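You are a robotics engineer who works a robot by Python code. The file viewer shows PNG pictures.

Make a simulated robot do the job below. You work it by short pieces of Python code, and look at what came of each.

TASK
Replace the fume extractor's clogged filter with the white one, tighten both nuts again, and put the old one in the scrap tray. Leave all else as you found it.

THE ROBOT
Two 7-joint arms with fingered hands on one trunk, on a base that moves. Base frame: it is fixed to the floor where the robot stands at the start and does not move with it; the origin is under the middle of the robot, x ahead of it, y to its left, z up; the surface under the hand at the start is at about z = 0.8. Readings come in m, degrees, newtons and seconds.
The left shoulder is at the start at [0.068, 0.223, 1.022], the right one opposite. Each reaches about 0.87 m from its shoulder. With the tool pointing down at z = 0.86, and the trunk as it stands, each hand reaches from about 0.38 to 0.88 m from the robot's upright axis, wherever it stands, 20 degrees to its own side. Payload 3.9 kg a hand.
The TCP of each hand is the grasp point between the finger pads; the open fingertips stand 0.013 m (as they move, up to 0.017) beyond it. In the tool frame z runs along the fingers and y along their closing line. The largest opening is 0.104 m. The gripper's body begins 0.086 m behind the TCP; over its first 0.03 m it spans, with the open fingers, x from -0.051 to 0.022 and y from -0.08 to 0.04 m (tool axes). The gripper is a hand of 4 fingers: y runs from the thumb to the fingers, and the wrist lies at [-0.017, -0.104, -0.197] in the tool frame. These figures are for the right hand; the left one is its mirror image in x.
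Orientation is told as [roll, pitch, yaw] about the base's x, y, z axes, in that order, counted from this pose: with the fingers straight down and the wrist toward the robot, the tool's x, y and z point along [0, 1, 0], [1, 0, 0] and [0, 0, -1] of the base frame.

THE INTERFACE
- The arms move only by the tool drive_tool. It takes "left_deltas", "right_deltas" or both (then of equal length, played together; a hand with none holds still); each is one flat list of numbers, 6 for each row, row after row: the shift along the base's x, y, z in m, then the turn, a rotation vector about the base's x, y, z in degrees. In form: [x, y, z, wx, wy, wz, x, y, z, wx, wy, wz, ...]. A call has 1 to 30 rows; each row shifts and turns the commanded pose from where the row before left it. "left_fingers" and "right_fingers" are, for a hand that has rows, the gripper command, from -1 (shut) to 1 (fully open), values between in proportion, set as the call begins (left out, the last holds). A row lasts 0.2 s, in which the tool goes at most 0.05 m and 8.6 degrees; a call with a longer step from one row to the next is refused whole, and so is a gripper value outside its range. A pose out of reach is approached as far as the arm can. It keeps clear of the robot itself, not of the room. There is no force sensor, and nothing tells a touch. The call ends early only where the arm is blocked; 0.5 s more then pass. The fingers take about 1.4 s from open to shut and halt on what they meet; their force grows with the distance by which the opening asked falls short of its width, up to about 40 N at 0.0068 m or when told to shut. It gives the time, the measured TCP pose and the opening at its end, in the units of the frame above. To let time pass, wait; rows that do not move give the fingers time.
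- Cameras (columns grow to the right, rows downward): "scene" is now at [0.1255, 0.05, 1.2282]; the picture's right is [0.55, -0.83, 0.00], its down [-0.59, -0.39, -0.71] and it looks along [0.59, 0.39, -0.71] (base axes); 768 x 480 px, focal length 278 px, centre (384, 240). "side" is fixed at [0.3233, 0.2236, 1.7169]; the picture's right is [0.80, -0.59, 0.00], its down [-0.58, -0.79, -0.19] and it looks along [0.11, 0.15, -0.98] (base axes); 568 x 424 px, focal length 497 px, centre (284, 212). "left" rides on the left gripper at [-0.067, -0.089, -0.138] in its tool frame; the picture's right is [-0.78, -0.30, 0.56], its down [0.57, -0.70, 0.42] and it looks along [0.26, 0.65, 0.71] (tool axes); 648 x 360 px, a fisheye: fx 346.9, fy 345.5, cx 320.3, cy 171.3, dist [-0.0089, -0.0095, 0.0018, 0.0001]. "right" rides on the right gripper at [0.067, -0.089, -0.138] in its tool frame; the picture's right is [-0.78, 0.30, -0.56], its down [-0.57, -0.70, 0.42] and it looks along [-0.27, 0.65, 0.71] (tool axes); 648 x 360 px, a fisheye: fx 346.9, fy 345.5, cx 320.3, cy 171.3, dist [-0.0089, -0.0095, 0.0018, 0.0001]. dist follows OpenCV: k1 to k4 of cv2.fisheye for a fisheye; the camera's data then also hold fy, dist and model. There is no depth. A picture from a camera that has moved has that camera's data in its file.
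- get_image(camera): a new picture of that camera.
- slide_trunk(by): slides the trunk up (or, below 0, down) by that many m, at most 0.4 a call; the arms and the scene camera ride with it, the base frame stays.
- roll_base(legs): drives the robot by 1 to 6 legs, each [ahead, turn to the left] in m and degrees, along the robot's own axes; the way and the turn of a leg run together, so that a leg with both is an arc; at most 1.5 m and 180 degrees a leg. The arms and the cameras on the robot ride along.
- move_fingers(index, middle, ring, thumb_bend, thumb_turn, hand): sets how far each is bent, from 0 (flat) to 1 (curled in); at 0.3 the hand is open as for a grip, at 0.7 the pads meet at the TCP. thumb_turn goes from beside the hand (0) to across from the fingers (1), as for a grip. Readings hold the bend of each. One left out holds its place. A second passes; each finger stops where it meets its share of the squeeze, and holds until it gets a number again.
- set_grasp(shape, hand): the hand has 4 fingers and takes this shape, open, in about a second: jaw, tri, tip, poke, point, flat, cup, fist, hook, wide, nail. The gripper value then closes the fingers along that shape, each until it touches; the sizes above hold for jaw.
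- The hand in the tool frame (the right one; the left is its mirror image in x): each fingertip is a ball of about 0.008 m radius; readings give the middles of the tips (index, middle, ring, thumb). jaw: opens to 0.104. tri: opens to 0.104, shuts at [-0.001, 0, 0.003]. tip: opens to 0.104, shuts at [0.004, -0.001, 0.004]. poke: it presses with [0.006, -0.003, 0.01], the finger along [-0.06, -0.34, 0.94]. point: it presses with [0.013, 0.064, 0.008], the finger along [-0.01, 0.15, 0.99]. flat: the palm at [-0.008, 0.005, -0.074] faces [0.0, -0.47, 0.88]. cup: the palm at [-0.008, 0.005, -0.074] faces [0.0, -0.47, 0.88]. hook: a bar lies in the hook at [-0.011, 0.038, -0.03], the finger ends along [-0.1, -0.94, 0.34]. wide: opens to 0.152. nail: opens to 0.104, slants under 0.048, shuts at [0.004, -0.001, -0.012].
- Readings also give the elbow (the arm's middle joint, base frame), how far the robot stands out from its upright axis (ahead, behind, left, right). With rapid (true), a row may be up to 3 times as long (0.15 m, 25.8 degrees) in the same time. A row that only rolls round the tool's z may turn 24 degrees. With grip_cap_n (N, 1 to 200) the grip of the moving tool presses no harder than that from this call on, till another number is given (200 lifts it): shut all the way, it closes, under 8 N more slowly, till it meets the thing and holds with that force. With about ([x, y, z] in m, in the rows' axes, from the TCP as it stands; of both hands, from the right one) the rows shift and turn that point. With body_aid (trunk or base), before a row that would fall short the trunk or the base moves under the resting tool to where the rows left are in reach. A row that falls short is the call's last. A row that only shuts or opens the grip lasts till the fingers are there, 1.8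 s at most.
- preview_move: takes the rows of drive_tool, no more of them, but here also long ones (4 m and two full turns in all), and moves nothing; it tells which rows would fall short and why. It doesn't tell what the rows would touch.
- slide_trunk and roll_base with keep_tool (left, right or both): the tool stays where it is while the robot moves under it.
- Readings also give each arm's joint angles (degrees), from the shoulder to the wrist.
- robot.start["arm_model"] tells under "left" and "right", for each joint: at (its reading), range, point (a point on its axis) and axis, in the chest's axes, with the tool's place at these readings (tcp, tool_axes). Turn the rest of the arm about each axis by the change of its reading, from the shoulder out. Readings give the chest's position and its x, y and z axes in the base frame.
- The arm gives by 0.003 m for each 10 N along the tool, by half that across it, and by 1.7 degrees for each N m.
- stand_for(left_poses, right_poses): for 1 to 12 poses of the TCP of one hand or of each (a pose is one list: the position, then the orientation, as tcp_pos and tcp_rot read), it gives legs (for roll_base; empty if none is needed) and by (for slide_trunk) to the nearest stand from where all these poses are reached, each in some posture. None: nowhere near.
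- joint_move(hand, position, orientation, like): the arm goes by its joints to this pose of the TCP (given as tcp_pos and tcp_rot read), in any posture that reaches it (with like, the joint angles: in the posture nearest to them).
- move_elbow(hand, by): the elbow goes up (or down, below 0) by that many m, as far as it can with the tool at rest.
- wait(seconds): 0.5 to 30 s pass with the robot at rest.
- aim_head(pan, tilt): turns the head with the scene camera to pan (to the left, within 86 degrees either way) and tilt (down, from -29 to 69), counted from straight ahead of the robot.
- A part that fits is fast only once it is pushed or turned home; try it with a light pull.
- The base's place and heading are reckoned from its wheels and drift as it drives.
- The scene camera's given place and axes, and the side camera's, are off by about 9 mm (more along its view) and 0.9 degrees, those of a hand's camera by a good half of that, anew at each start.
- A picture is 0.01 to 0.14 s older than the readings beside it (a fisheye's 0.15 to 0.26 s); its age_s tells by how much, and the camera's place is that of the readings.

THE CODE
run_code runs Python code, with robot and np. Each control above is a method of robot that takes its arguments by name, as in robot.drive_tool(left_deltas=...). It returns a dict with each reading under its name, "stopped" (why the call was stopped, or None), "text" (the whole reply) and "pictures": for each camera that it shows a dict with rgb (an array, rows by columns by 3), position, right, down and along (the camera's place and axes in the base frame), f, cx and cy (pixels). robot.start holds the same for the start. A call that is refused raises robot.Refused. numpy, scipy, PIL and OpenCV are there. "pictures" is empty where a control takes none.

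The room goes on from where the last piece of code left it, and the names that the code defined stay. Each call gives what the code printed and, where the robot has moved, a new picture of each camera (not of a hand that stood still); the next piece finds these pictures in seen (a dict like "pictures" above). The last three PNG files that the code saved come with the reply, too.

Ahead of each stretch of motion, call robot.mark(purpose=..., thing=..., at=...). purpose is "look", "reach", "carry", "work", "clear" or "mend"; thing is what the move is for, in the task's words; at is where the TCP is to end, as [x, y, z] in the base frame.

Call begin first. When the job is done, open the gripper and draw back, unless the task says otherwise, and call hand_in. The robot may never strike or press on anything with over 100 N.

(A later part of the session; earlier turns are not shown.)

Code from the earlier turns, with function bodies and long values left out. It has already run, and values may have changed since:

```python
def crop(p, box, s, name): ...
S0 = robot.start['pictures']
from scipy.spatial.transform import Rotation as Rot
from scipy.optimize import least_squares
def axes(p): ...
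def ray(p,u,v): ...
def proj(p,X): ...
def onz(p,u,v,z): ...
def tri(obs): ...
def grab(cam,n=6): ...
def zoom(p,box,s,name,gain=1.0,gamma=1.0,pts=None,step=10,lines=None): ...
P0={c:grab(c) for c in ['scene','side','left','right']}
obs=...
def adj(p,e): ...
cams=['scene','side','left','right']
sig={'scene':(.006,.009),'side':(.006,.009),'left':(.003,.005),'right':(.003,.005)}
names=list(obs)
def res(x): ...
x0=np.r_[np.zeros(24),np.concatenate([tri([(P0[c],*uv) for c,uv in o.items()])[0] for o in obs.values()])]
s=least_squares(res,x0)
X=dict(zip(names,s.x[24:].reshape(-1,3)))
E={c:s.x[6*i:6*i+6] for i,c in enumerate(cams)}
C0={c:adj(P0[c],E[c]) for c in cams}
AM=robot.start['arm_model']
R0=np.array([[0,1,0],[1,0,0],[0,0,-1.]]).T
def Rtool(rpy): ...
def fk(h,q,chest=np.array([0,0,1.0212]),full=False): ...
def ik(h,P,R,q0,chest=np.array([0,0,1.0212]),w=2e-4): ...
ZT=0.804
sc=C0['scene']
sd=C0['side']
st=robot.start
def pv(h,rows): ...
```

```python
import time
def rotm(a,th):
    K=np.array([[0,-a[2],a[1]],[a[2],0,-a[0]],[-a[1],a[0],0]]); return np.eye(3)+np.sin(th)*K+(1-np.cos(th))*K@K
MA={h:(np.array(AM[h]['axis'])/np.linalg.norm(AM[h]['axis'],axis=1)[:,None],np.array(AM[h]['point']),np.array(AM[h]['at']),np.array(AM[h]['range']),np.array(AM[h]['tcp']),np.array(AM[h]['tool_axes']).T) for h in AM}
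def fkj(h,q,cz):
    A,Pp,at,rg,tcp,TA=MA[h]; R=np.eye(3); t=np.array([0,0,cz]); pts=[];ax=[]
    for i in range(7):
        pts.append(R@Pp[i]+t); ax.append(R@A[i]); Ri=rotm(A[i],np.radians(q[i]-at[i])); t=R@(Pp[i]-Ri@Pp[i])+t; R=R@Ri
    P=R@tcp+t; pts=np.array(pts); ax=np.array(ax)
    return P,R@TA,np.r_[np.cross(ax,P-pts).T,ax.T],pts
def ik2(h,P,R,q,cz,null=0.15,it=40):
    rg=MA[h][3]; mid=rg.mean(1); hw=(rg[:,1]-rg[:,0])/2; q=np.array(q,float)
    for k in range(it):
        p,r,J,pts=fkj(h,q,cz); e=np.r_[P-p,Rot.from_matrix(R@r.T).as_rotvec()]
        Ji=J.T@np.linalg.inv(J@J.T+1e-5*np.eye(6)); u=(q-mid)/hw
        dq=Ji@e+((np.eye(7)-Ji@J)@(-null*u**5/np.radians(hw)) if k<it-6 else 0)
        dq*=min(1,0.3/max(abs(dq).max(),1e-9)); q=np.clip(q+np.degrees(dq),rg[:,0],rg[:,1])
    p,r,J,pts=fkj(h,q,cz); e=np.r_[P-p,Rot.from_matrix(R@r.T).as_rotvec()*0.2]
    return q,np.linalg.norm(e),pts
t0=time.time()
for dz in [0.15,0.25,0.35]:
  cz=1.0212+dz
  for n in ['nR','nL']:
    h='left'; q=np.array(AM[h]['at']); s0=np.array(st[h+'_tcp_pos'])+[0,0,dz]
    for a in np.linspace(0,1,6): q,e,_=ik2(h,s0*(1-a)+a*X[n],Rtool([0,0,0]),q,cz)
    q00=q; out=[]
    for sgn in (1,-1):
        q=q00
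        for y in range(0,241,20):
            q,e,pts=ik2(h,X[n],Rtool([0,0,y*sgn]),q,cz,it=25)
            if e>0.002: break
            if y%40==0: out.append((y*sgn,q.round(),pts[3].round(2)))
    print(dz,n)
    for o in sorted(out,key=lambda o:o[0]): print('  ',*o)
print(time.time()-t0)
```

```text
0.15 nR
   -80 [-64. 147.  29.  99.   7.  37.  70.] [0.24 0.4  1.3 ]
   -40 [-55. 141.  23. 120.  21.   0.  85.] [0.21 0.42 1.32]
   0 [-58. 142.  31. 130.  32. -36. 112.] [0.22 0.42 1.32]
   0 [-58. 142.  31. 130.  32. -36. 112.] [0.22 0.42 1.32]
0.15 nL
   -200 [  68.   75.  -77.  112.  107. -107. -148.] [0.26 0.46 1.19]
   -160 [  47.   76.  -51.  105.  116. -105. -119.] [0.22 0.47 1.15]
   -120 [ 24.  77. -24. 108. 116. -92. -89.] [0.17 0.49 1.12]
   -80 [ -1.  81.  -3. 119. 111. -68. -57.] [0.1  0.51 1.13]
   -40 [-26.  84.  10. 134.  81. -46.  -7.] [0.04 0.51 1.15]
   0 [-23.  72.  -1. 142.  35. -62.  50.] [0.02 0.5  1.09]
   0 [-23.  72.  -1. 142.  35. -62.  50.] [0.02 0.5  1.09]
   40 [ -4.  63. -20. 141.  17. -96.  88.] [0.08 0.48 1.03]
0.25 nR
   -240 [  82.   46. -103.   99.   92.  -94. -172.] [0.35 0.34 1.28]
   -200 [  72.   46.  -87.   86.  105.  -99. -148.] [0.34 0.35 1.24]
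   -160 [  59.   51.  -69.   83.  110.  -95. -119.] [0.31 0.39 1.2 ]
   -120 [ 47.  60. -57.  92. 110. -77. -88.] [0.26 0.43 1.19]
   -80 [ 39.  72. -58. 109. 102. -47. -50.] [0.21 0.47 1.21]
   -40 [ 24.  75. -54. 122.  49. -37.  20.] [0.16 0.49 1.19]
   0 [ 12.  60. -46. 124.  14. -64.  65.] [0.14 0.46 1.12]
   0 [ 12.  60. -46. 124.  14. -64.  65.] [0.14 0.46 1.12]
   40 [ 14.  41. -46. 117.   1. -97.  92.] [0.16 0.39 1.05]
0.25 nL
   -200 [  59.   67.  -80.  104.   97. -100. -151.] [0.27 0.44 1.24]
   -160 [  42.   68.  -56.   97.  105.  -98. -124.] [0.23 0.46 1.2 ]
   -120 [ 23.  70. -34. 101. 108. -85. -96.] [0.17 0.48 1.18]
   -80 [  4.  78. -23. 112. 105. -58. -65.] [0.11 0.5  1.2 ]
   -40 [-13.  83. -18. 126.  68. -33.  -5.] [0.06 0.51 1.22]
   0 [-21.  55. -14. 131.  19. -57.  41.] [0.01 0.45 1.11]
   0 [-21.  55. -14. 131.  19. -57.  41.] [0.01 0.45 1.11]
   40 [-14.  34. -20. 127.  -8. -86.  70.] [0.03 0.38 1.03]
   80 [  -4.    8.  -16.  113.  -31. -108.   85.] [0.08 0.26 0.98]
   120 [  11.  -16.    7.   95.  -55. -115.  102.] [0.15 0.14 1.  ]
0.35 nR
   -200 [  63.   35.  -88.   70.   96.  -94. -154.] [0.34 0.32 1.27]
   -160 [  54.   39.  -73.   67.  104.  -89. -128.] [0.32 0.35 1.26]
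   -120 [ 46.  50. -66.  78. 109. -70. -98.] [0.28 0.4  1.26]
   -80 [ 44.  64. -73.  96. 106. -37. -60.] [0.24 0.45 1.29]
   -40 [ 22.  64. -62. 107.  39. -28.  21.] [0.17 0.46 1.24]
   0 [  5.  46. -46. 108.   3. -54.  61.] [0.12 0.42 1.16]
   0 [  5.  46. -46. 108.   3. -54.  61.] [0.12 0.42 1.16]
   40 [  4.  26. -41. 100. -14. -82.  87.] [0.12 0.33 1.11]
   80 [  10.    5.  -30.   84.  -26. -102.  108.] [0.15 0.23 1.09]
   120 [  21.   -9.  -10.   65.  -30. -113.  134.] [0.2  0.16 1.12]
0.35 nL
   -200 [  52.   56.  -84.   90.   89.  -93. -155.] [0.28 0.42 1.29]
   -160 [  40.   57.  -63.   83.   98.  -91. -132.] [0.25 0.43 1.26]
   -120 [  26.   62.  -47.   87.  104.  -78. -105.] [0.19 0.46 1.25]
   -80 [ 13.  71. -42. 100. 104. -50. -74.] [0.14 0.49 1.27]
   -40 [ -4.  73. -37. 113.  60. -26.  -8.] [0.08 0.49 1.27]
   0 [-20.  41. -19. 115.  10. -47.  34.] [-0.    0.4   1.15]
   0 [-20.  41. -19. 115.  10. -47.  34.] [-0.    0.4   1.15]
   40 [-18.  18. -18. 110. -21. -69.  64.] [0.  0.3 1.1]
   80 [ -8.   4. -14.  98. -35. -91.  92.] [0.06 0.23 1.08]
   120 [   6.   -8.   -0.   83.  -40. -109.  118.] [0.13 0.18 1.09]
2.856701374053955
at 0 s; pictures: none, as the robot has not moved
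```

```python
def show(r,hs=('left','right')):
    print('t',r['time_s'],'stopped',r['stopped'],'base',r.get('robot x, y, heading'),'chest',r.get('chest position'))
    for h in hs:
        print(h,r[h+'_tcp_pos'],r[h+'_tcp_rot'],'w',r[h+'_gripper_width'],'bend',r[h+'_bend'],'\n   tips',r[h+'_fingertips'],'\n   q',r[h+'_joint angles'],'elb',r[h+'_elbow'])
robot.mark(purpose='reach',thing='left nut',at=[0.436,0.311,0.893])
r=robot.slide_trunk(by=0.3,keep_tool='both'); show(r)
r=robot.set_grasp(shape='tri',hand='left'); show(r,['left']); print(r['text'])
```

```text
t 5.0 stopped None base [0.0009, -0.0023, 0.2] chest [-0.0, 0.0003, 1.321]
left [0.3492, 0.4949, 1.0376] [0.0, 0.0, 0.0] w 0.1035 bend [0.3, 0.3, 0.3, 0.3, 0.98] 
   tips [[-0.0122, 0.0588, 0.0031], [0.0119, 0.0605, 0.0036], [0.0353, 0.0602, 0.0004], [-0.0001, -0.0602, 0.001]] 
   q [-27.5, 28.6, 37.4, 132.7, 52.5, -81.7, -10.0] elb [-0.0494, 0.371, 1.0952]
right [0.6012, 0.0776, 1.0198] [0.0, 0.0, 0.0] w 0.1039 bend [0.3, 0.3, 0.3, 0.3, 0.98] 
   tips [[0.0112, 0.0587, 0.0039], [-0.0106, 0.0594, 0.0044], [-0.0344, 0.0596, 0.0008], [0.0002, -0.0607, 0.0011]] 
   q [84.3, 27.1, -83.2, 76.5, -126.5, 66.3, -103.0] elb [0.381, -0.2453, 1.323]
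t 5.9 stopped None base [0.0009, -0.0023, 0.2] chest [-0.0001, 0.0002, 1.321]
left [0.3492, 0.4948, 1.0379] [0.0, 0.0, 0.0] w 0.1036 bend [0.3, 0.3, 0.93, 0.3, 0.98] 
   tips [[-0.0122, 0.0588, 0.0031], [0.0119, 0.0605, 0.0036], [0.0299, -0.0065, -0.0514], [-0.0001, -0.0602, 0.001]] 
   q [-27.4, 28.6, 37.5, 132.8, 52.5, -81.8, -10.0] elb [-0.0481, 0.3718, 1.0976]
time_s: 5.9
left_tcp_pos: [0.3492, 0.4948, 1.0379]
left_tcp_rot: [0.0, 0.0, 0.0]
left_gripper_width: 0.1036
left_shape: tri
left_bend: [0.3, 0.3, 0.93, 0.3, 0.98]
left_fingertips: [[-0.0122, 0.0588, 0.0031], [0.0119, 0.0605, 0.0036], [0.0299, -0.0065, -0.0514], [-0.0001, -0.0602, 0.001]]
left_joint angles: [-27.4, 28.6, 37.5, 132.8, 52.5, -81.8, -10.0]
left_elbow: [-0.0481, 0.3718, 1.0976]
right_tcp_pos: [0.6012, 0.0777, 1.0202]
right_tcp_rot: [0.0, 0.0, 0.0]
right_gripper_width: 0.1039
right_shape: jaw
right_bend: [0.3, 0.3, 0.3, 0.3, 0.98]
right_fingertips: [[0.0112, 0.0587, 0.0039], [-0.0106, 0.0594, 0.0044], [-0.0344, 0.0596, 0.0008], [0.0002, -0.0607, 0.0011]]
right_joint angles: [84.3, 27.1, -83.2, 76.5, -126.5, 66.4, -103.0]
right_elbow: [0.381, -0.2453, 1.323]
trunk travel left (down, up): [-0.775, 0.165]
robot x, y, heading: [0.0009, -0.0023, 0.2]
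stands out: [0.679, 0.235, 0.552, 0.315]
chest position: [-0.0001, 0.0002, 1.321]
chest axes: [[1.0, 0.0, -0.0001], [0.0, 1.0, -0.0001], [0.0001, 0.0001, 1.0]]
head pan, tilt: [33.5, 45.1]
at 6 s; pictures: scene, side
```

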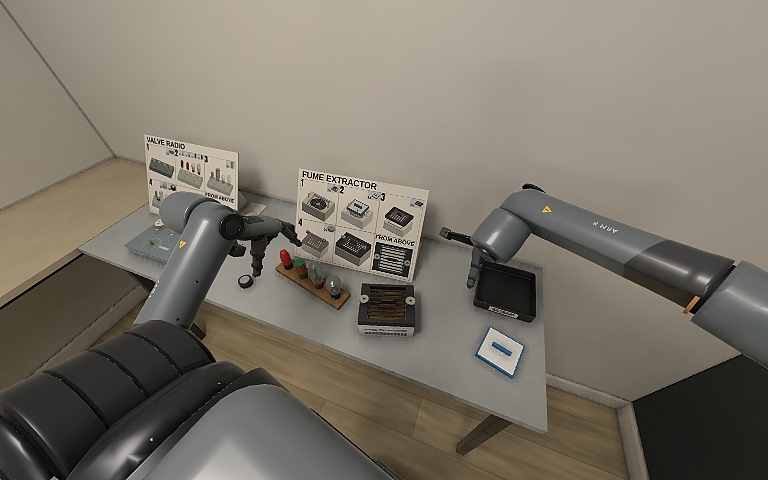

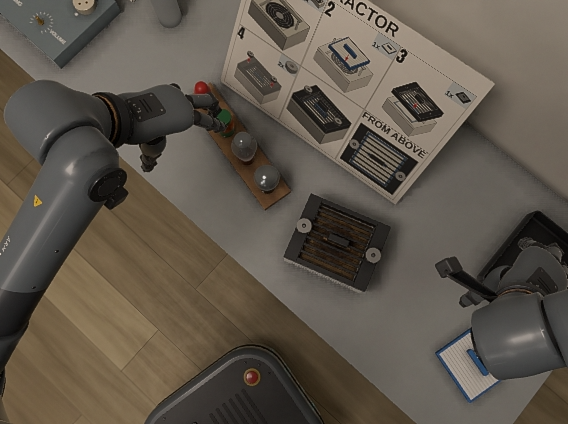

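```python
last=r
def camof(h,P,Rt):
    # camera dict for a TCP pose, from the start data
    p=dict(S0[h]); Rs=Rtool(st[h+'_tcp_rot']); Ps=np.array(st[h+'_tcp_pos'])
    p['position']=P+Rt@Rs.T@(np.array(S0[h]['position'])-Ps)
    M=Rt@Rs.T@axes(S0[h]); p['right'],p['down'],p['along']=M.T; return p
for P,y in [((0.58,-0.03,0.95),45),((0.58,-0.02,0.97),60),((0.57,-0.02,0.95),75),((0.57,-0.02,0.93),90)]:
    c=camof('right',np.array(P),Rtool([0,0,y]))
    d=np.array(P)-last['right_tcp_pos']
    print(P,y,c['position'],proj(c,[X['nR'],X['nL'],[0.545,-0.052,0.82]]).round(), pv('right',[[*d,0,0,y]])['text'][:200].split('\n')[0])
for n in ['nL','nR']:
    d=X[n]-np.array(last['left_tcp_pos'])
    rows=[[d[0]/3,d[1]/3,(d[2]+0.07)/3,0,0,-50]]*3+[[0,0,-0.07,0,0,0]]+[[0,0,0,0,0,10]]*24
    print(n,pv('left',rows)['text'].split('\n')[0])
    rows=[[d[0]/3,d[1]/3,(d[2]+0.07)/3,0,0,-50]]*3+[[0,0,-0.07,0,0,0]]+[[0,0,0,0,0,-10]]*10
    print(n,pv('left',rows)['text'].split('\n')[0])
P1={c:grab(c,4) for c in ['scene']}
print(P1['scene']['position'])
zoom(P1['scene'],(230,220,430,350),5,'a.png',1.2,0.7)
```

```text
(0.58, -0.03, 0.95) 45 [ 0.471  -0.0454  1.0872] [[114.  -1.]
 [ 64. -63.]
 [202. 319.]] every row is in reach
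(0.58, -0.02, 0.97) 60 [ 0.4787 -0.0631  1.1072] [[172.  18.]
 [138. -50.]
 [188. 322.]] right hand would fall short: row 1 (row 1: joint 7 at its end (1 is at the shoulder); short by 0.025 m and 14.0 degrees; another posture of the arm reaches the last pose; with body_aid the robot looks
(0.57, -0.02, 0.95) 75 [ 0.4833 -0.0879  1.0872] [[248.  16.]
 [225. -49.]
 [196. 311.]] right hand would fall short: row 1 (row 1: joint 7 at its end (1 is at the shoulder); short by 0.045 m and 27.0 degrees; another posture of the arm reaches the last pose; with body_aid the robot looks
(0.57, -0.02, 0.93) 90 [ 0.5038 -0.108   1.0672] [[312.  26.]
 [300. -35.]
 [195. 297.]] right hand would fall short: row 1 (row 1: joint 7 at its end (1 is at the shoulder); short by 0.065 m and 43.0 degrees; another posture of the arm reaches the last pose; with body_aid the robot looks
nL every row is in reach
nL left hand would fall short: row 14 (row 14: joint 7 at its end (1 is at the shoulder); short by 0.0 m and 4.0 degrees; another posture of the arm reaches the last pose; with body_aid the robot looks for a place from which the rows are in reach)
nR every row is in reach
nR left hand would fall short: row 8, 9, 10, 11, 12, 13, 14 (row 8: the arm would meet the other arm; short by 0.0 m and 4.0 degrees; the last pose is in reach with the trunk moved by 0.15 m; with body_aid the robot looks for a place from which the rows are in reach)
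[0.1255 0.05   1.5265]
at 6 s; pictures: scene, side, a.png
```

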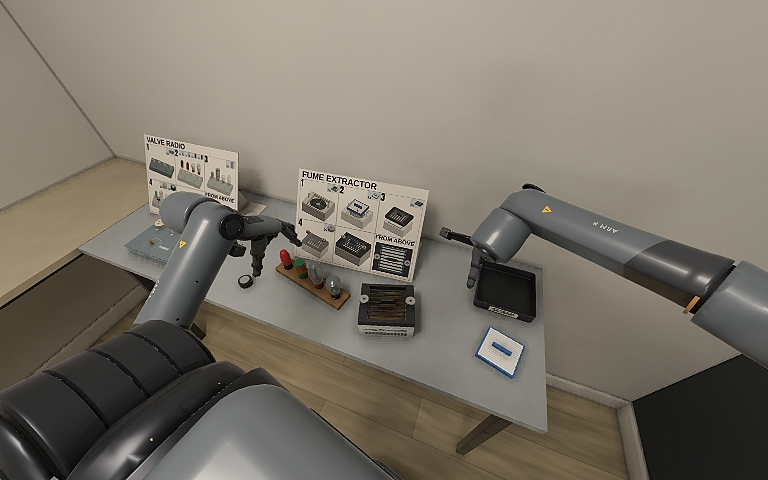

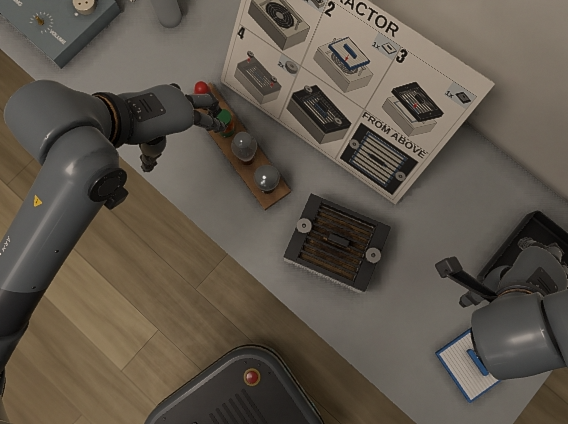

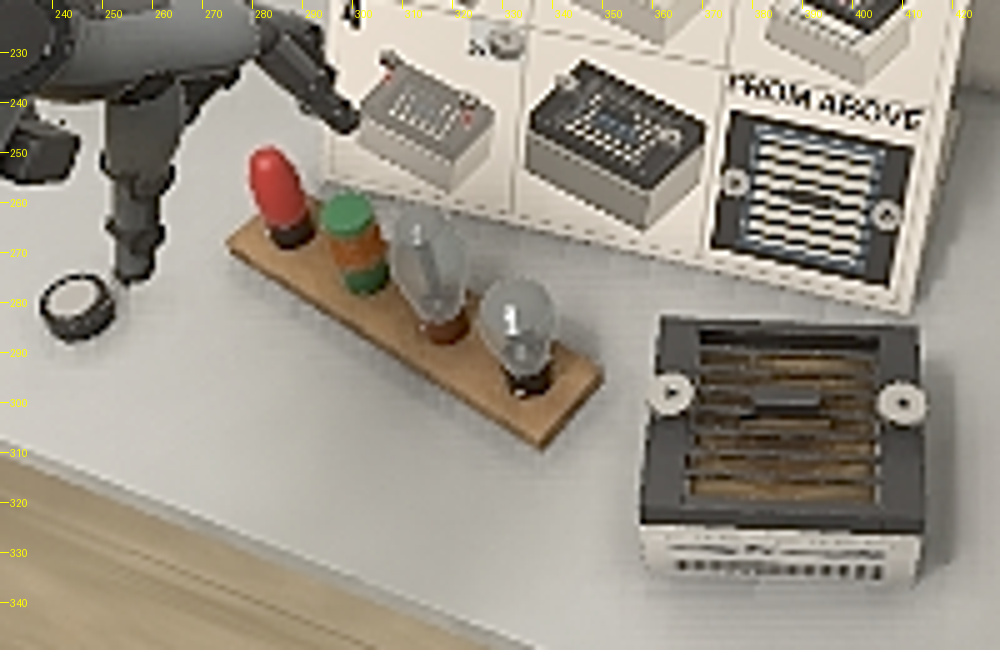

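```python
CMD={h:[np.array(last[h+'_tcp_pos'],float),0.0] for h in ['left','right']}
LOG=[]
def path(h,wps,n=None,vmax=0.045,wmax=8.4):
    # rows through waypoints [(P,yaw),...], from the commanded pose
    P,y=CMD[h]; rows=[]
    for i,w in enumerate(wps):
        Q=np.array(w[0],float); yy=w[1]; v=w[2] if len(w)>2 else vmax
        k=int(max(1,np.ceil(np.linalg.norm(Q-P)/v-1e-6),np.ceil(abs(yy-y)/wmax-1e-6)))
        if n and len(wps)==1: k=max(k,n)
        rows+=[[*((Q-P)/k),0,0,(yy-y)/k]]*k; P,y=Q,yy
    return np.array(rows)
def drive(left=None,right=None,lf=None,rf=None,cap=None,about=None,quiet=False):
    global last
    kw={}
    n=max(len(x) for x in (left,right) if x is not None)
    for h,rows,f in (('left',left,lf),('right',right,rf)):
        if rows is None: continue
        rows=np.array(rows,float).reshape(-1,6); rows=np.r_[rows,np.zeros((n-len(rows),6))]
        kw[h+'_deltas']=[float(v) for v in rows.ravel()]
        if f is not None: kw[h+'_fingers']=float(f)
    if cap is not None: kw['grip_cap_n']=cap
    if about is not None: kw['about']=[float(v) for v in about]
    r=robot.drive_tool(**kw); last=r
    for h,rows in (('left',left),('right',right)):
        if rows is None: continue
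        rows=np.array(rows,float).reshape(-1,6); P0_=CMD[h][0].copy(); dy=rows[:,5].sum()
        P=P0_+rows[:,:3].sum(0)
        if about is not None: P=P+np.array(about)-Rot.from_euler('z',dy,degrees=True).apply(about)
        CMD[h]=[P,CMD[h][1]+dy]
        if not quiet or r['stopped']:
            print(h,'cmd',CMD[h][0],round(CMD[h][1],1),'meas',r[h+'_tcp_pos'],r[h+'_tcp_rot'],'w',r[h+'_gripper_width'],'bend',r[h+'_bend'],'\n    tips',r[h+'_fingertips'],'q',np.round(r[h+'_joint angles']).astype(int).tolist())
    if r['stopped']: print('STOPPED',r['stopped'],r['text'][:600])
    LOG.append({k:v for k,v in r.items() if k!='pictures'})
    return r
def gv(w): return w/0.052-1
robot.mark(purpose='reach',thing='left nut',at=[0.436,0.311,0.893])
L=path('left',[((0.436,0.311,0.945),-150)])
Rr=path('right',[((0.58,-0.08,1.0),20)],n=8)
print(len(L),len(Rr))
r=drive(L,Rr,lf=gv(0.05))
V={}
V['L1']=grab('left'); V['R1']=grab('right')
zoom(V['L1'],(150,60,480,360),3.2,'a.png',1.2,0.7,pts=proj(adj(V['L1'],np.zeros(6)),[X[k] for k in ['nL','nR','FL','BL','FR','BR']]),step=20)
```

```text
18 8
left cmd [0.436 0.311 0.945] -150.0 meas [0.4347, 0.3116, 0.9427] [-0.3, -0.2, -149.9] w 0.048 bend [0.51, 0.51, 0.95, 0.52, 1.0] 
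    tips [[-0.0101, 0.0318, 0.004], [0.0116, 0.0315, 0.0045], [0.0307, -0.0068, -0.0532], [-0.0004, -0.0329, 0.0027]] q [29, 62, -38, 97, 99, -104, -116]
right cmd [ 0.58 -0.08  1.  ] 20.0 meas [0.5806, -0.0806, 1.0018] [-0.1, -0.1, 20.1] w 0.1039 bend [0.3, 0.3, 0.3, 0.3, 0.98] 
    tips [[0.0112, 0.0587, 0.0039], [-0.0106, 0.0594, 0.0044], [-0.0344, 0.0596, 0.0008], [0.0002, -0.0607, 0.0011]] q [77, 59, -88, 97, -120, 42, -129]
at 10 s; pictures: scene, right, left, side, a.png
```

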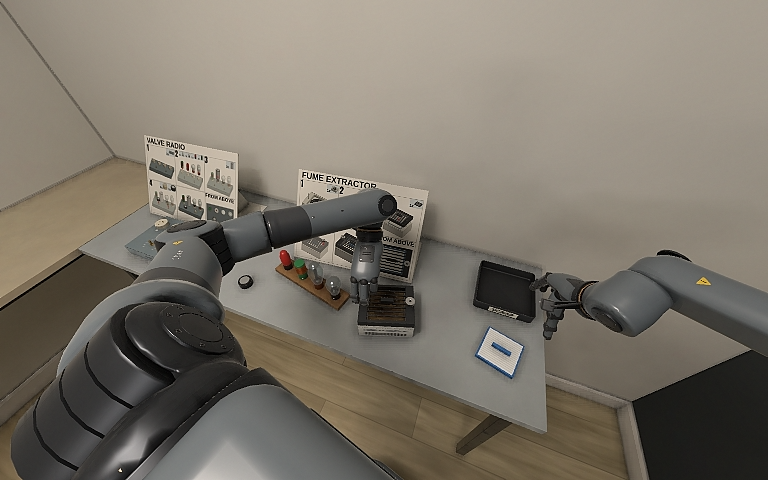

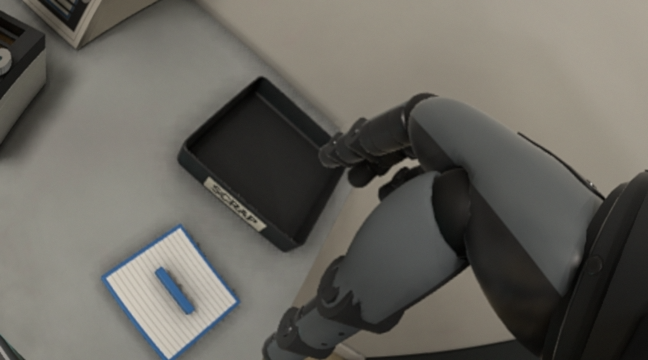

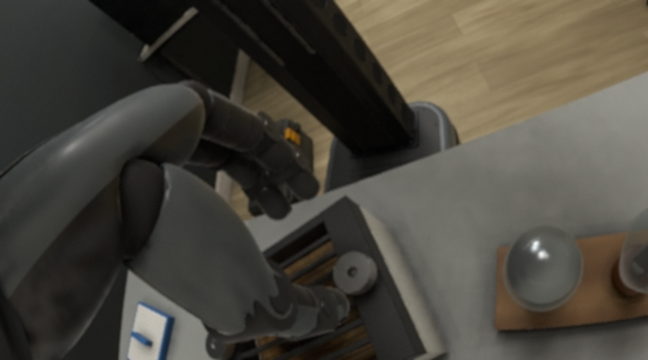

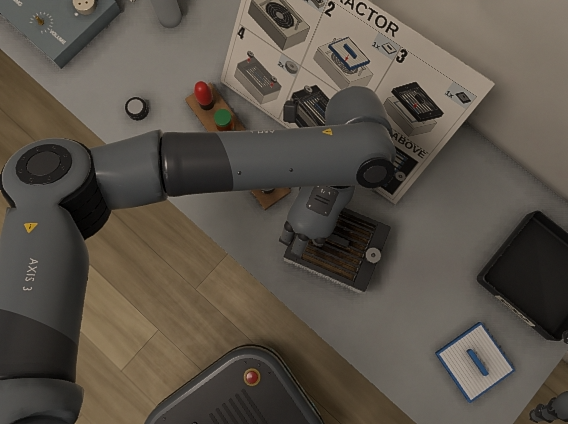

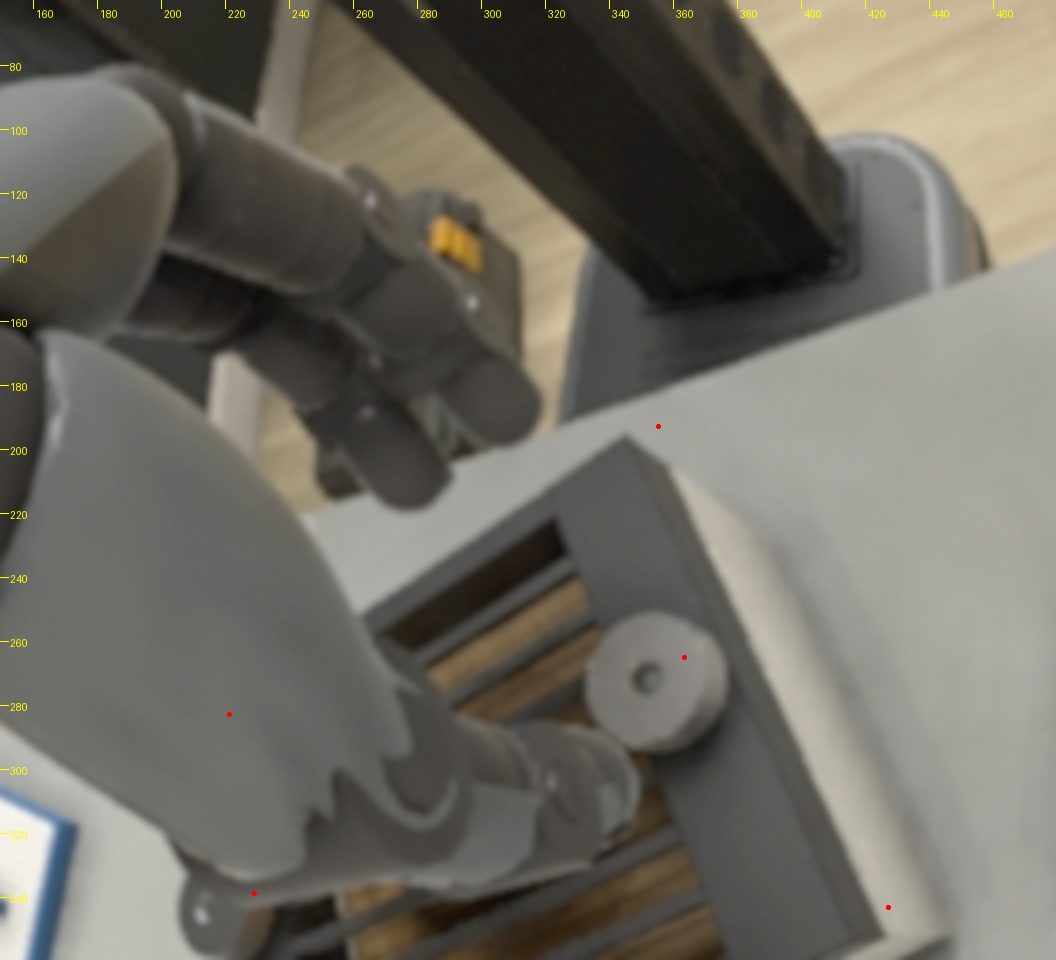

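```python
r=robot.get_image(camera='left'); print(r.keys()); print(r['text'][:1500])
def camtool(p,P,rpy):
    Rt=Rtool(rpy); return Rt.T@(np.array(p['position'])-P), Rt.T@axes(p)
print(camtool(P0['left'],np.array(st['left_tcp_pos']),st['left_tcp_rot']))
print(camtool(V['L1'],np.array(last['left_tcp_pos']),last['left_tcp_rot']))
print(camtool(last['pictures']['left'],np.array(last['left_tcp_pos']),last['left_tcp_rot'])[0])
print(fk('left',last['left_joint angles'],np.array(last['chest position']))[0])
V['S1']=grab('side'); V['C1']=grab('scene')
zoom(V['L1'],(255,160,385,310),7,'a.png',1.3,0.7)
zoom(V['R1'],(90,210,250,360),6,'b.png',1.2,0.7)
zoom(V['S1'],(425,200,568,410),5,'c.png',1.3,0.7)
```

```text
dict_keys(['stopped', 'text', 'taken', 'pictures'])
taken
(array([-0.0667, -0.0909, -0.1365]), array([[-0.7748,  0.5742,  0.2645],
       [-0.2978, -0.7005,  0.6486],
       [ 0.5577,  0.4238,  0.7137]]))
(array([-0.0666, -0.0874, -0.1385]), array([[-0.7743,  0.5749,  0.2646],
       [-0.2986, -0.7005,  0.6482],
       [ 0.558 ,  0.4229,  0.714 ]]))
Traceback (most recent call last):
  File "code11", line 7, in <module>
    print(camtool(last['pictures']['left'],np.array(last['left_tcp_pos']),last['left_tcp_rot'])[0])
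                  ~~~~~~~~~~~~~~~~^^^^^^^^
KeyError: 'left'
at 10 s; pictures: none, as the robot has not moved
```

```python
print(last['pictures'].keys(), seen.keys())
print(seen['left']['position'],V['L1']['position'])
print(fk('left',last['left_joint angles'],np.array(last['chest position']))[0], last['left_tcp_pos'])
V['S1']=grab('side'); V['C1']=grab('scene')
zoom(V['L1'],(255,160,385,310),7,'a.png',1.3,0.7)
zoom(V['R1'],(90,210,250,360),6,'b.png',1.2,0.7)
zoom(V['S1'],(425,200,568,410),5,'c.png',1.3,0.7)
```

```text
dict_keys([]) dict_keys(['scene', 'right', 'left', 'side'])
[0.4777 0.4127 1.0812] [0.4777 0.4127 1.0812]
[0.4344 0.3111 0.9428] [0.4347, 0.3116, 0.9427]
at 10 s; pictures: a.png, b.png, c.png
```

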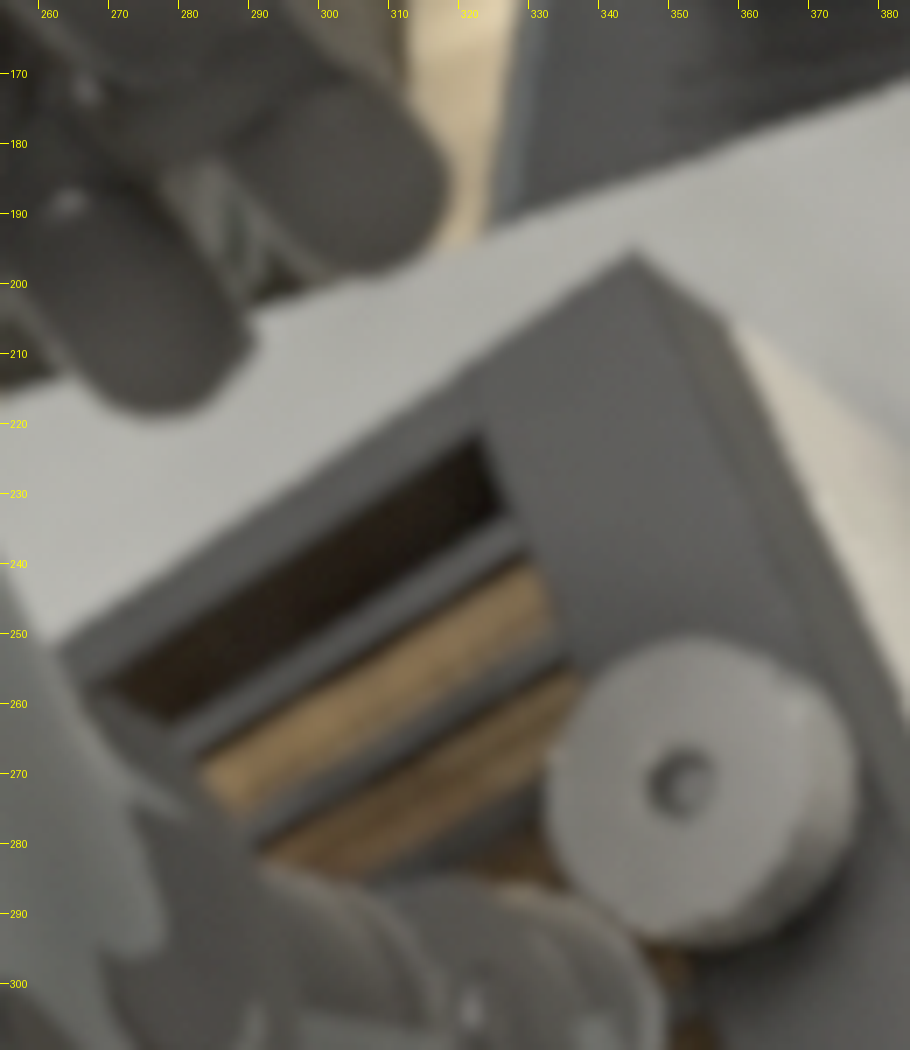

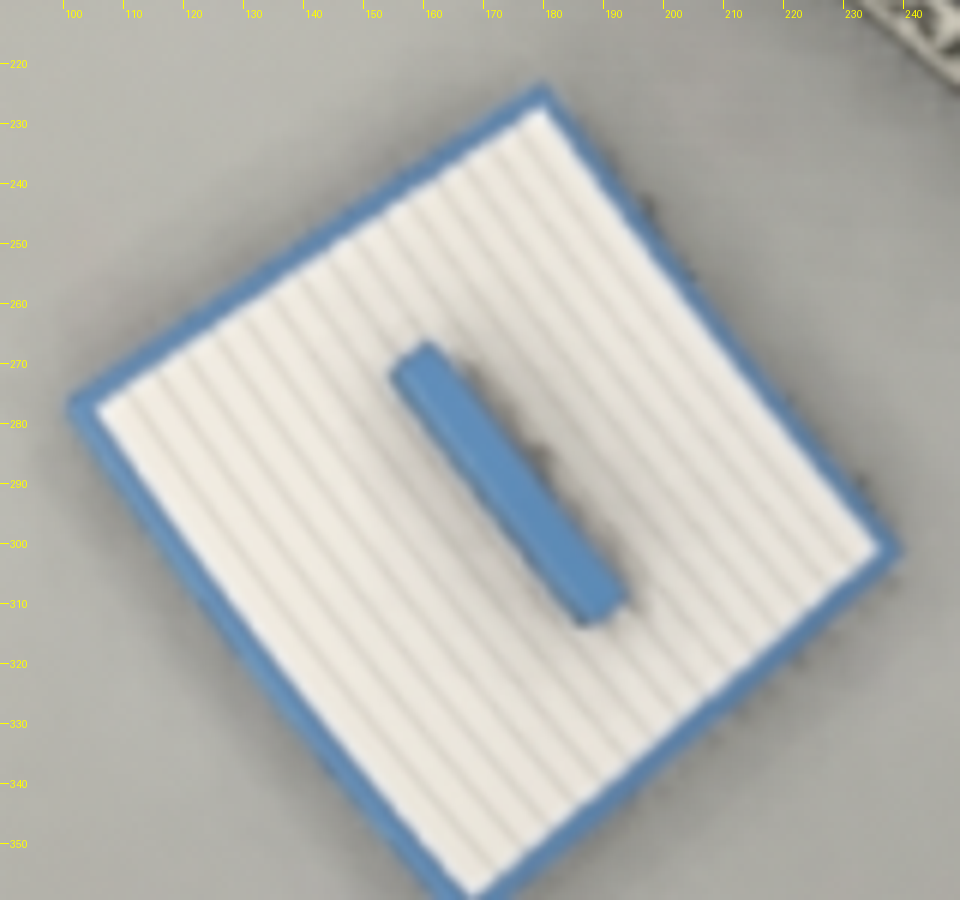

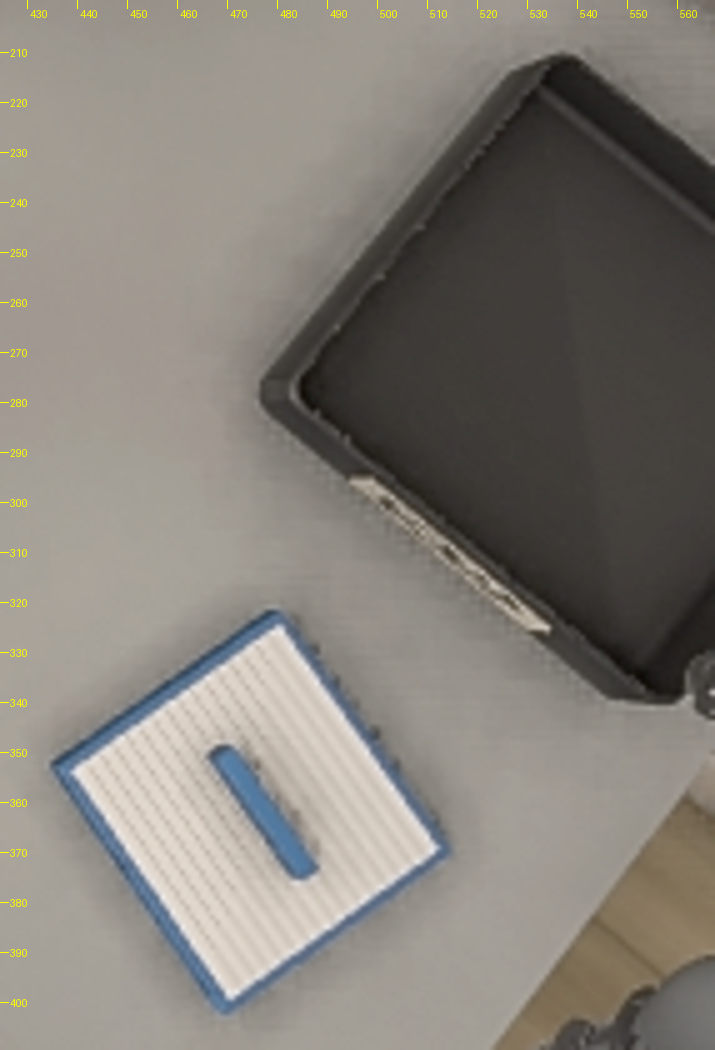

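```python
VW={'C0':('scene',P0['scene'],None),'S0':('side',P0['side'],None),
    'L0':('left',P0['left'],(np.array(st['left_tcp_pos']),st['left_tcp_rot'])),
    'R0':('right',P0['right'],(np.array(st['right_tcp_pos']),st['right_tcp_rot'])),
    'C1':('scene',P1['scene'],None),
    'L1':('left',V['L1'],(np.array(last['left_tcp_pos']),last['left_tcp_rot'])),
    'R1':('right',V['R1'],(np.array(last['right_tcp_pos']),last['right_tcp_rot']))}
OB=[]
m={'scene':'C0','side':'S0','left':'L0','right':'R0'}
for k,o in obs.items():
    if k[0]=='f': continue
    for c,uv in o.items(): OB.append((m[c],k,uv,0.5))
for k,uv in dict(BL=(361.5,282.5),BR=(413,284.3),FL=(357.5,322.7),FR=(414.3,324.8),nL=(363.6,298),nR=(409.8,300.2)).items(): OB.append(('C1',k,uv,0.6))
OB+=[('L1','nL',(351.8,271.5),0.4),('L1','FL',(345,195),0.5),('L1','BL',(424.5,352.3),0.8),('R1','card',(76.5,49),1.0)]
for v,d in {'R1':dict(wFL=(105,277.5),wBL=(179.8,227.2),wBR=(236.5,300.8),wFR=(168,359)),
            'S0':dict(wFL=(438.7,353.5),wBL=(480.3,324.3),wBR=(512.3,369.2),wFR=(470.5,399.6)),
            'C0':dict(wFL=(517.2,288.7),wBL=(531,257.8),wBR=(580.3,280.3),wFR=(571,314.7))}.items():
    for k,uv in d.items(): OB.append((v,k,uv,0.5))
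TIP=[('left',(-0.0101,0.0318,0.004),(304.8,185.3),1.2),('left',(0.0116,0.0315,0.0045),(276.8,205.8),1.2)]
LEV=[('BL','BR'),('BL','FL'),('BL','FR'),('nL','nR'),('card','bodyFLbot'),('wFL','wBL'),('wFL','wBR'),('wFL','wFR'),('hFL','hBL'),('hFL','hFR')]
NOM={}
for h in ['left','right']:
    NOM[h]=(np.array([-0.067 if h=='left' else 0.067,-0.089,-0.138]),camtool(P0[h],np.array(st[h+'_tcp_pos']),st[h+'_tcp_rot'])[1])
def mk(base,pos,M):
    q=dict(base); q['position']=pos; q['right'],q['down'],q['along']=M.T; return q
def toolcam(h,e):
    t,M=NOM[h]; return mk(P0[h],t+e[:3],M@Rot.from_rotvec(e[3:]).as_matrix())
def viewcam(v,Ec,ev=np.zeros(6)):
    c,p,T=VW[v]; e=Ec[c]
    if T is None: return mk(p,np.array(p['position'])+e[:3],axes(p)@Rot.from_rotvec(e[3:]).as_matrix())
    Rt=Rot.from_rotvec(ev[3:]).as_matrix()@Rtool(T[1]); tc=toolcam(c,e)
    return mk(p,T[0]+ev[:3]+Rt@tc['position'],Rt@axes(tc))
def bundle(verbose=True,sv=(0.0008,0.002)):
    global EC,XB,EV
    names=sorted({o[1] for o in OB}); hv=[v for v in VW if VW[v][2] is not None]
    def un(x):
        return {c:x[6*i:6*i+6] for i,c in enumerate(cams)},{v:x[24+6*i:30+6*i] for i,v in enumerate(hv)},dict(zip(names,x[24+6*len(hv):].reshape(-1,3)))
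    def res(x):
        Ec,Ev,X=un(x); r=[]
        for c in cams: r+=list(Ec[c][:3]/sig[c][0])+list(Ec[c][3:]/sig[c][1])
        for v in hv: r+=list(Ev[v][:3]/sv[0])+list(Ev[v][3:]/sv[1])
        C={v:viewcam(v,Ec,Ev.get(v)) for v in VW}
        for v in VW:
            oo=[o for o in OB if o[0]==v]
            if oo: r+=list(((np.atleast_2d(proj(C[v],[X[o[1]] for o in oo]))-[o[2] for o in oo])/np.array([o[3] for o in oo])[:,None]).ravel())
        for h,t,uv,s in TIP: r+=list((proj(toolcam(h,Ec[h]),t)-uv)/s)
        for a,b in LEV: r.append((X[a][2]-X[b][2])/0.0004)
        return np.array(r)
    x0=np.r_[np.zeros(24+6*len(hv)),np.concatenate([tri([(VW[o[0]][1],*o[2]) for o in OB if o[1]==k])[0] for k in names])]
    s=least_squares(res,x0,x_scale=0.001); EC,EV,XB=un(s.x)
    cov=np.linalg.inv(s.jac.T@s.jac); sd_=np.sqrt(np.diag(cov))[24+6*len(hv):].reshape(-1,3)
    if verbose:
        print('cost',s.cost,len(s.fun)-len(s.x))
        for c in cams: print(c,EC[c])
        for v in hv: print(v,EV[v])
        for k,e in zip(names,sd_): print(k,XB[k],e)
bundle()
print(proj(toolcam('left',EC['left']),[t[1] for t in TIP]))
```

```text
cost 49.91254383566793 82
scene [-0.0085 -0.006   0.0129 -0.0087  0.014  -0.0023]
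side [ 0.0027 -0.0042  0.0006  0.0008  0.0042 -0.0081]
left [-0.0015  0.006   0.0119 -0.0076  0.0032  0.0001]
right [ 0.0016  0.0005 -0.0006 -0.0005  0.      0.003 ]
L0 [0.0003 0.0005 0.0003 0.0002 0.0004 0.0028]
R0 [-0.0001  0.0002  0.0001  0.0002  0.0001 -0.0001]
L1 [-0.0003 -0.0004 -0.0006  0.0001 -0.0007 -0.002 ]
R1 [ 0.0001  0.     -0.      0.0001 -0.0001 -0.0004]
BL [0.4842 0.3517 0.8747] [0.0008 0.0008 0.0015]
BR [0.5595 0.2224 0.8747] [0.0011 0.0011 0.0015]
FL [0.3806 0.2888 0.8747] [0.0008 0.0009 0.0015]
FR [0.456  0.1609 0.8748] [0.001  0.0012 0.0016]
bodyFLbot [0.3793 0.289  0.8016] [0.001 0.001 0.002]
card [0.6135 0.2513 0.8017] [0.0013 0.0012 0.002 ]
covFLbot [0.3804 0.2901 0.8551] [0.001 0.001 0.002]
hBL [0.4658 0.2734 0.8921] [0.0009 0.001  0.0015]
hFL [0.4566 0.2676 0.8921] [0.0009 0.001  0.0015]
hFR [0.4753 0.2378 0.8919] [0.001  0.0011 0.0015]
nL [0.4386 0.3094 0.8898] [0.0007 0.0008 0.0015]
nR [0.5021 0.2014 0.8899] [0.001  0.0011 0.0015]
wBL [ 0.5981 -0.0105  0.81  ] [0.0017 0.0016 0.0023]
wBR [ 0.5939 -0.103   0.8098] [0.0018 0.002  0.0024]
wFL [ 0.5056 -0.0062  0.8099] [0.0014 0.0016 0.0023]
wFR [ 0.5015 -0.0985  0.8099] [0.0015 0.0019 0.0024]
[[306.131  184.1928]
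 [276.7005 206.9797]]
at 10 s; pictures: none, as the robot has not moved
```

```python
CMD['left'][0]=np.array([0.435,0.3118,0.943]); CMD['right'][0]=np.array([0.5797,-0.0798,1.0])
GC=np.array([0.0012,0.0008,0])
def tcp_for(c,yaw,z,g=None):
    g=GC if g is None else g
    P=np.array([c[0],c[1],0.])-Rtool([0,0,yaw])@g; P[2]=z; return P
def addview(name,h,n=5):
    p=grab(h,n); V[name]=p; VW[name]=(h,p,(np.array(last[h+'_tcp_pos']),last[h+'_tcp_rot']))
    Rt=Rtool(last[h+'_tcp_rot'])
    print(name,'cmd',CMD[h][0],'read',last[h+'_tcp_pos'],'cam',np.array(p['position'])-Rt@NOM[h][0],'fk',fk(h,last[h+'_joint angles'],np.array(last['chest position']))[0])
    return viewcam(name,EC)
def circ(c,rad,z=None,n=40):
    a=np.linspace(0,2*np.pi,n); return np.c_[c[0]+rad*np.cos(a),c[1]+rad*np.sin(a),np.full(n,c[2] if z is None else z)]
r=drive(path('left',[(tcp_for(XB['nL'],-150,0.903),-150,0.02)]))
c=addview('L2','left')
zoom(V['L2'],(240,150,420,330),5.5,'a.png',1.3,0.7,pts=proj(c,[XB[k] for k in ['nL','FL','BL','hFL']]),lines=[proj(c,circ(XB['nL'],0.013)),proj(c,circ(XB['nL'],0.013,0.875))])
```

```text
left cmd [0.4387 0.3109 0.903 ] -150.0 meas [0.4385, 0.3117, 0.9018] [-0.3, -0.3, -149.8] w 0.048 bend [0.51, 0.51, 0.95, 0.52, 1.0] 
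    tips [[-0.0101, 0.0318, 0.004], [0.0116, 0.0315, 0.0045], [0.0307, -0.0068, -0.0532], [-0.0004, -0.0329, 0.0027]] q [29, 58, -40, 91, 95, -101, -119]
L2 cmd [0.4387 0.3109 0.903 ] read [0.4385, 0.3117, 0.9018] cam [0.4377 0.3118 0.9021] fk [0.4384 0.3105 0.9019]
at 11 s; pictures: scene, left, side, a.png
```

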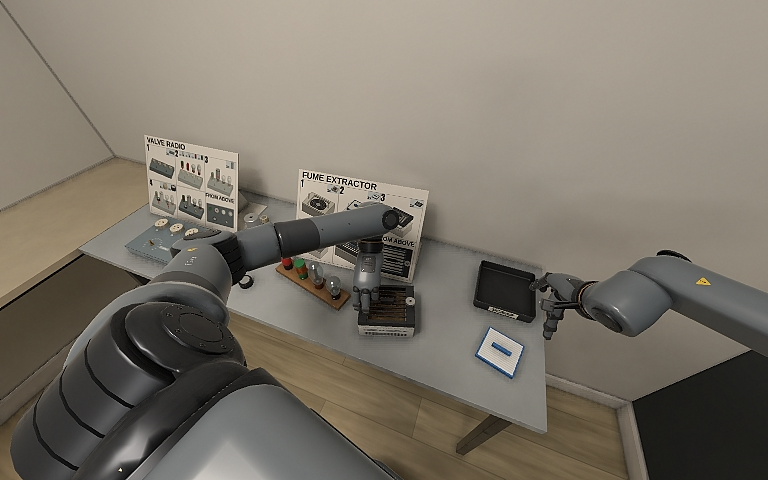

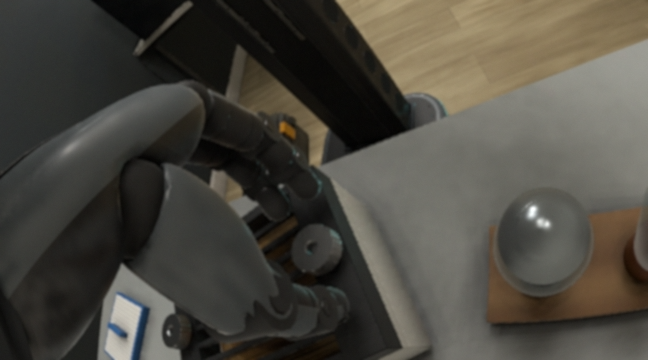

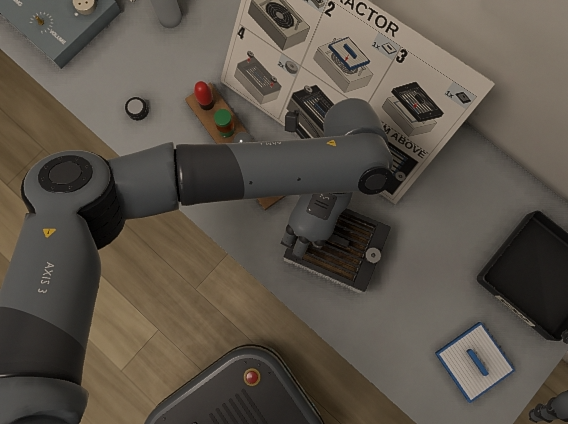

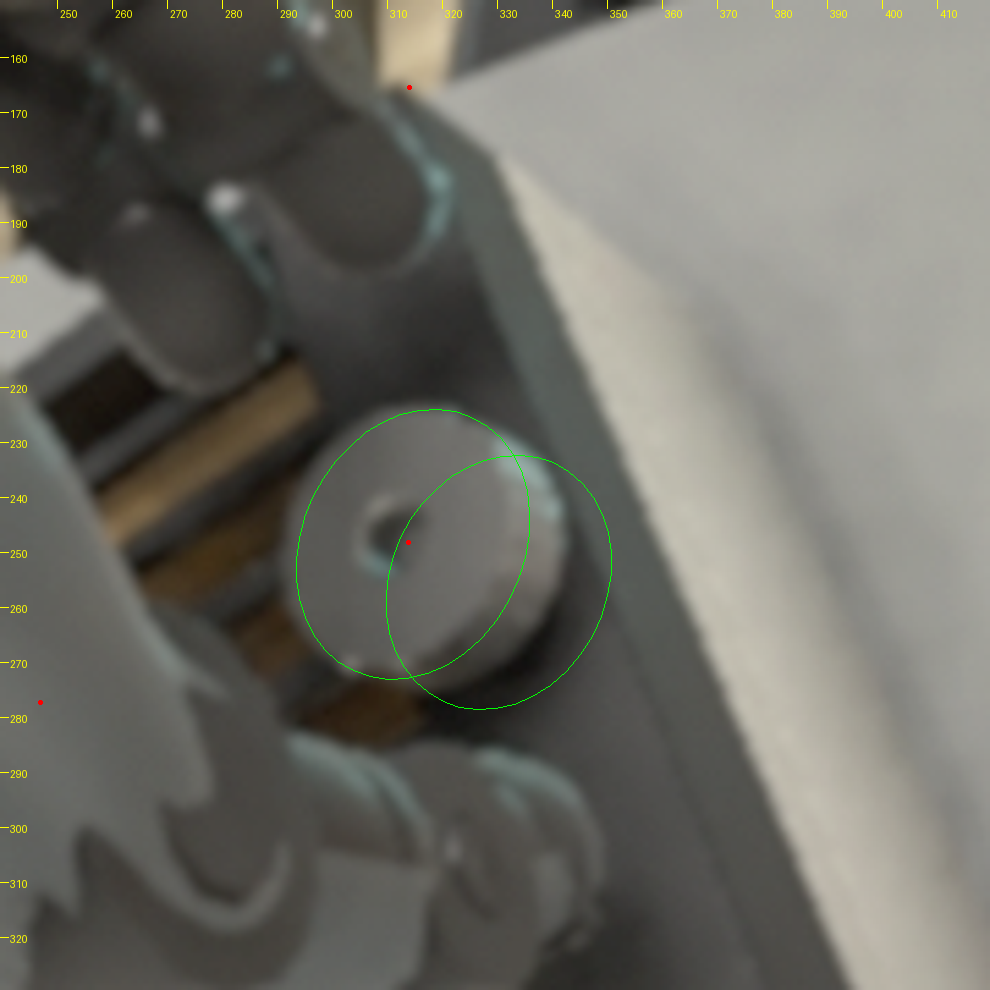

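```python
zoom(V['L2'],(95,280,215,360),8,'a.png',1.3,0.7,pts=proj(c,[XB[k] for k in ['nR','wBL','wFL','wFR','wBR']]))
zoom(V['L2'],(350,290,450,360),8,'b.png',1.3,0.7,pts=proj(c,[XB[k] for k in ['BL','FL']]))
zoom(V['L1'],(120,290,250,360),8,'c.png',1.3,0.7,pts=proj(viewcam('L1',EC,EV['L1']),[XB[k] for k in ['nR','wBL','wFL','wFR','wBR']]))
```

```text
at 11 s; pictures: a.png, b.png, c.png
```

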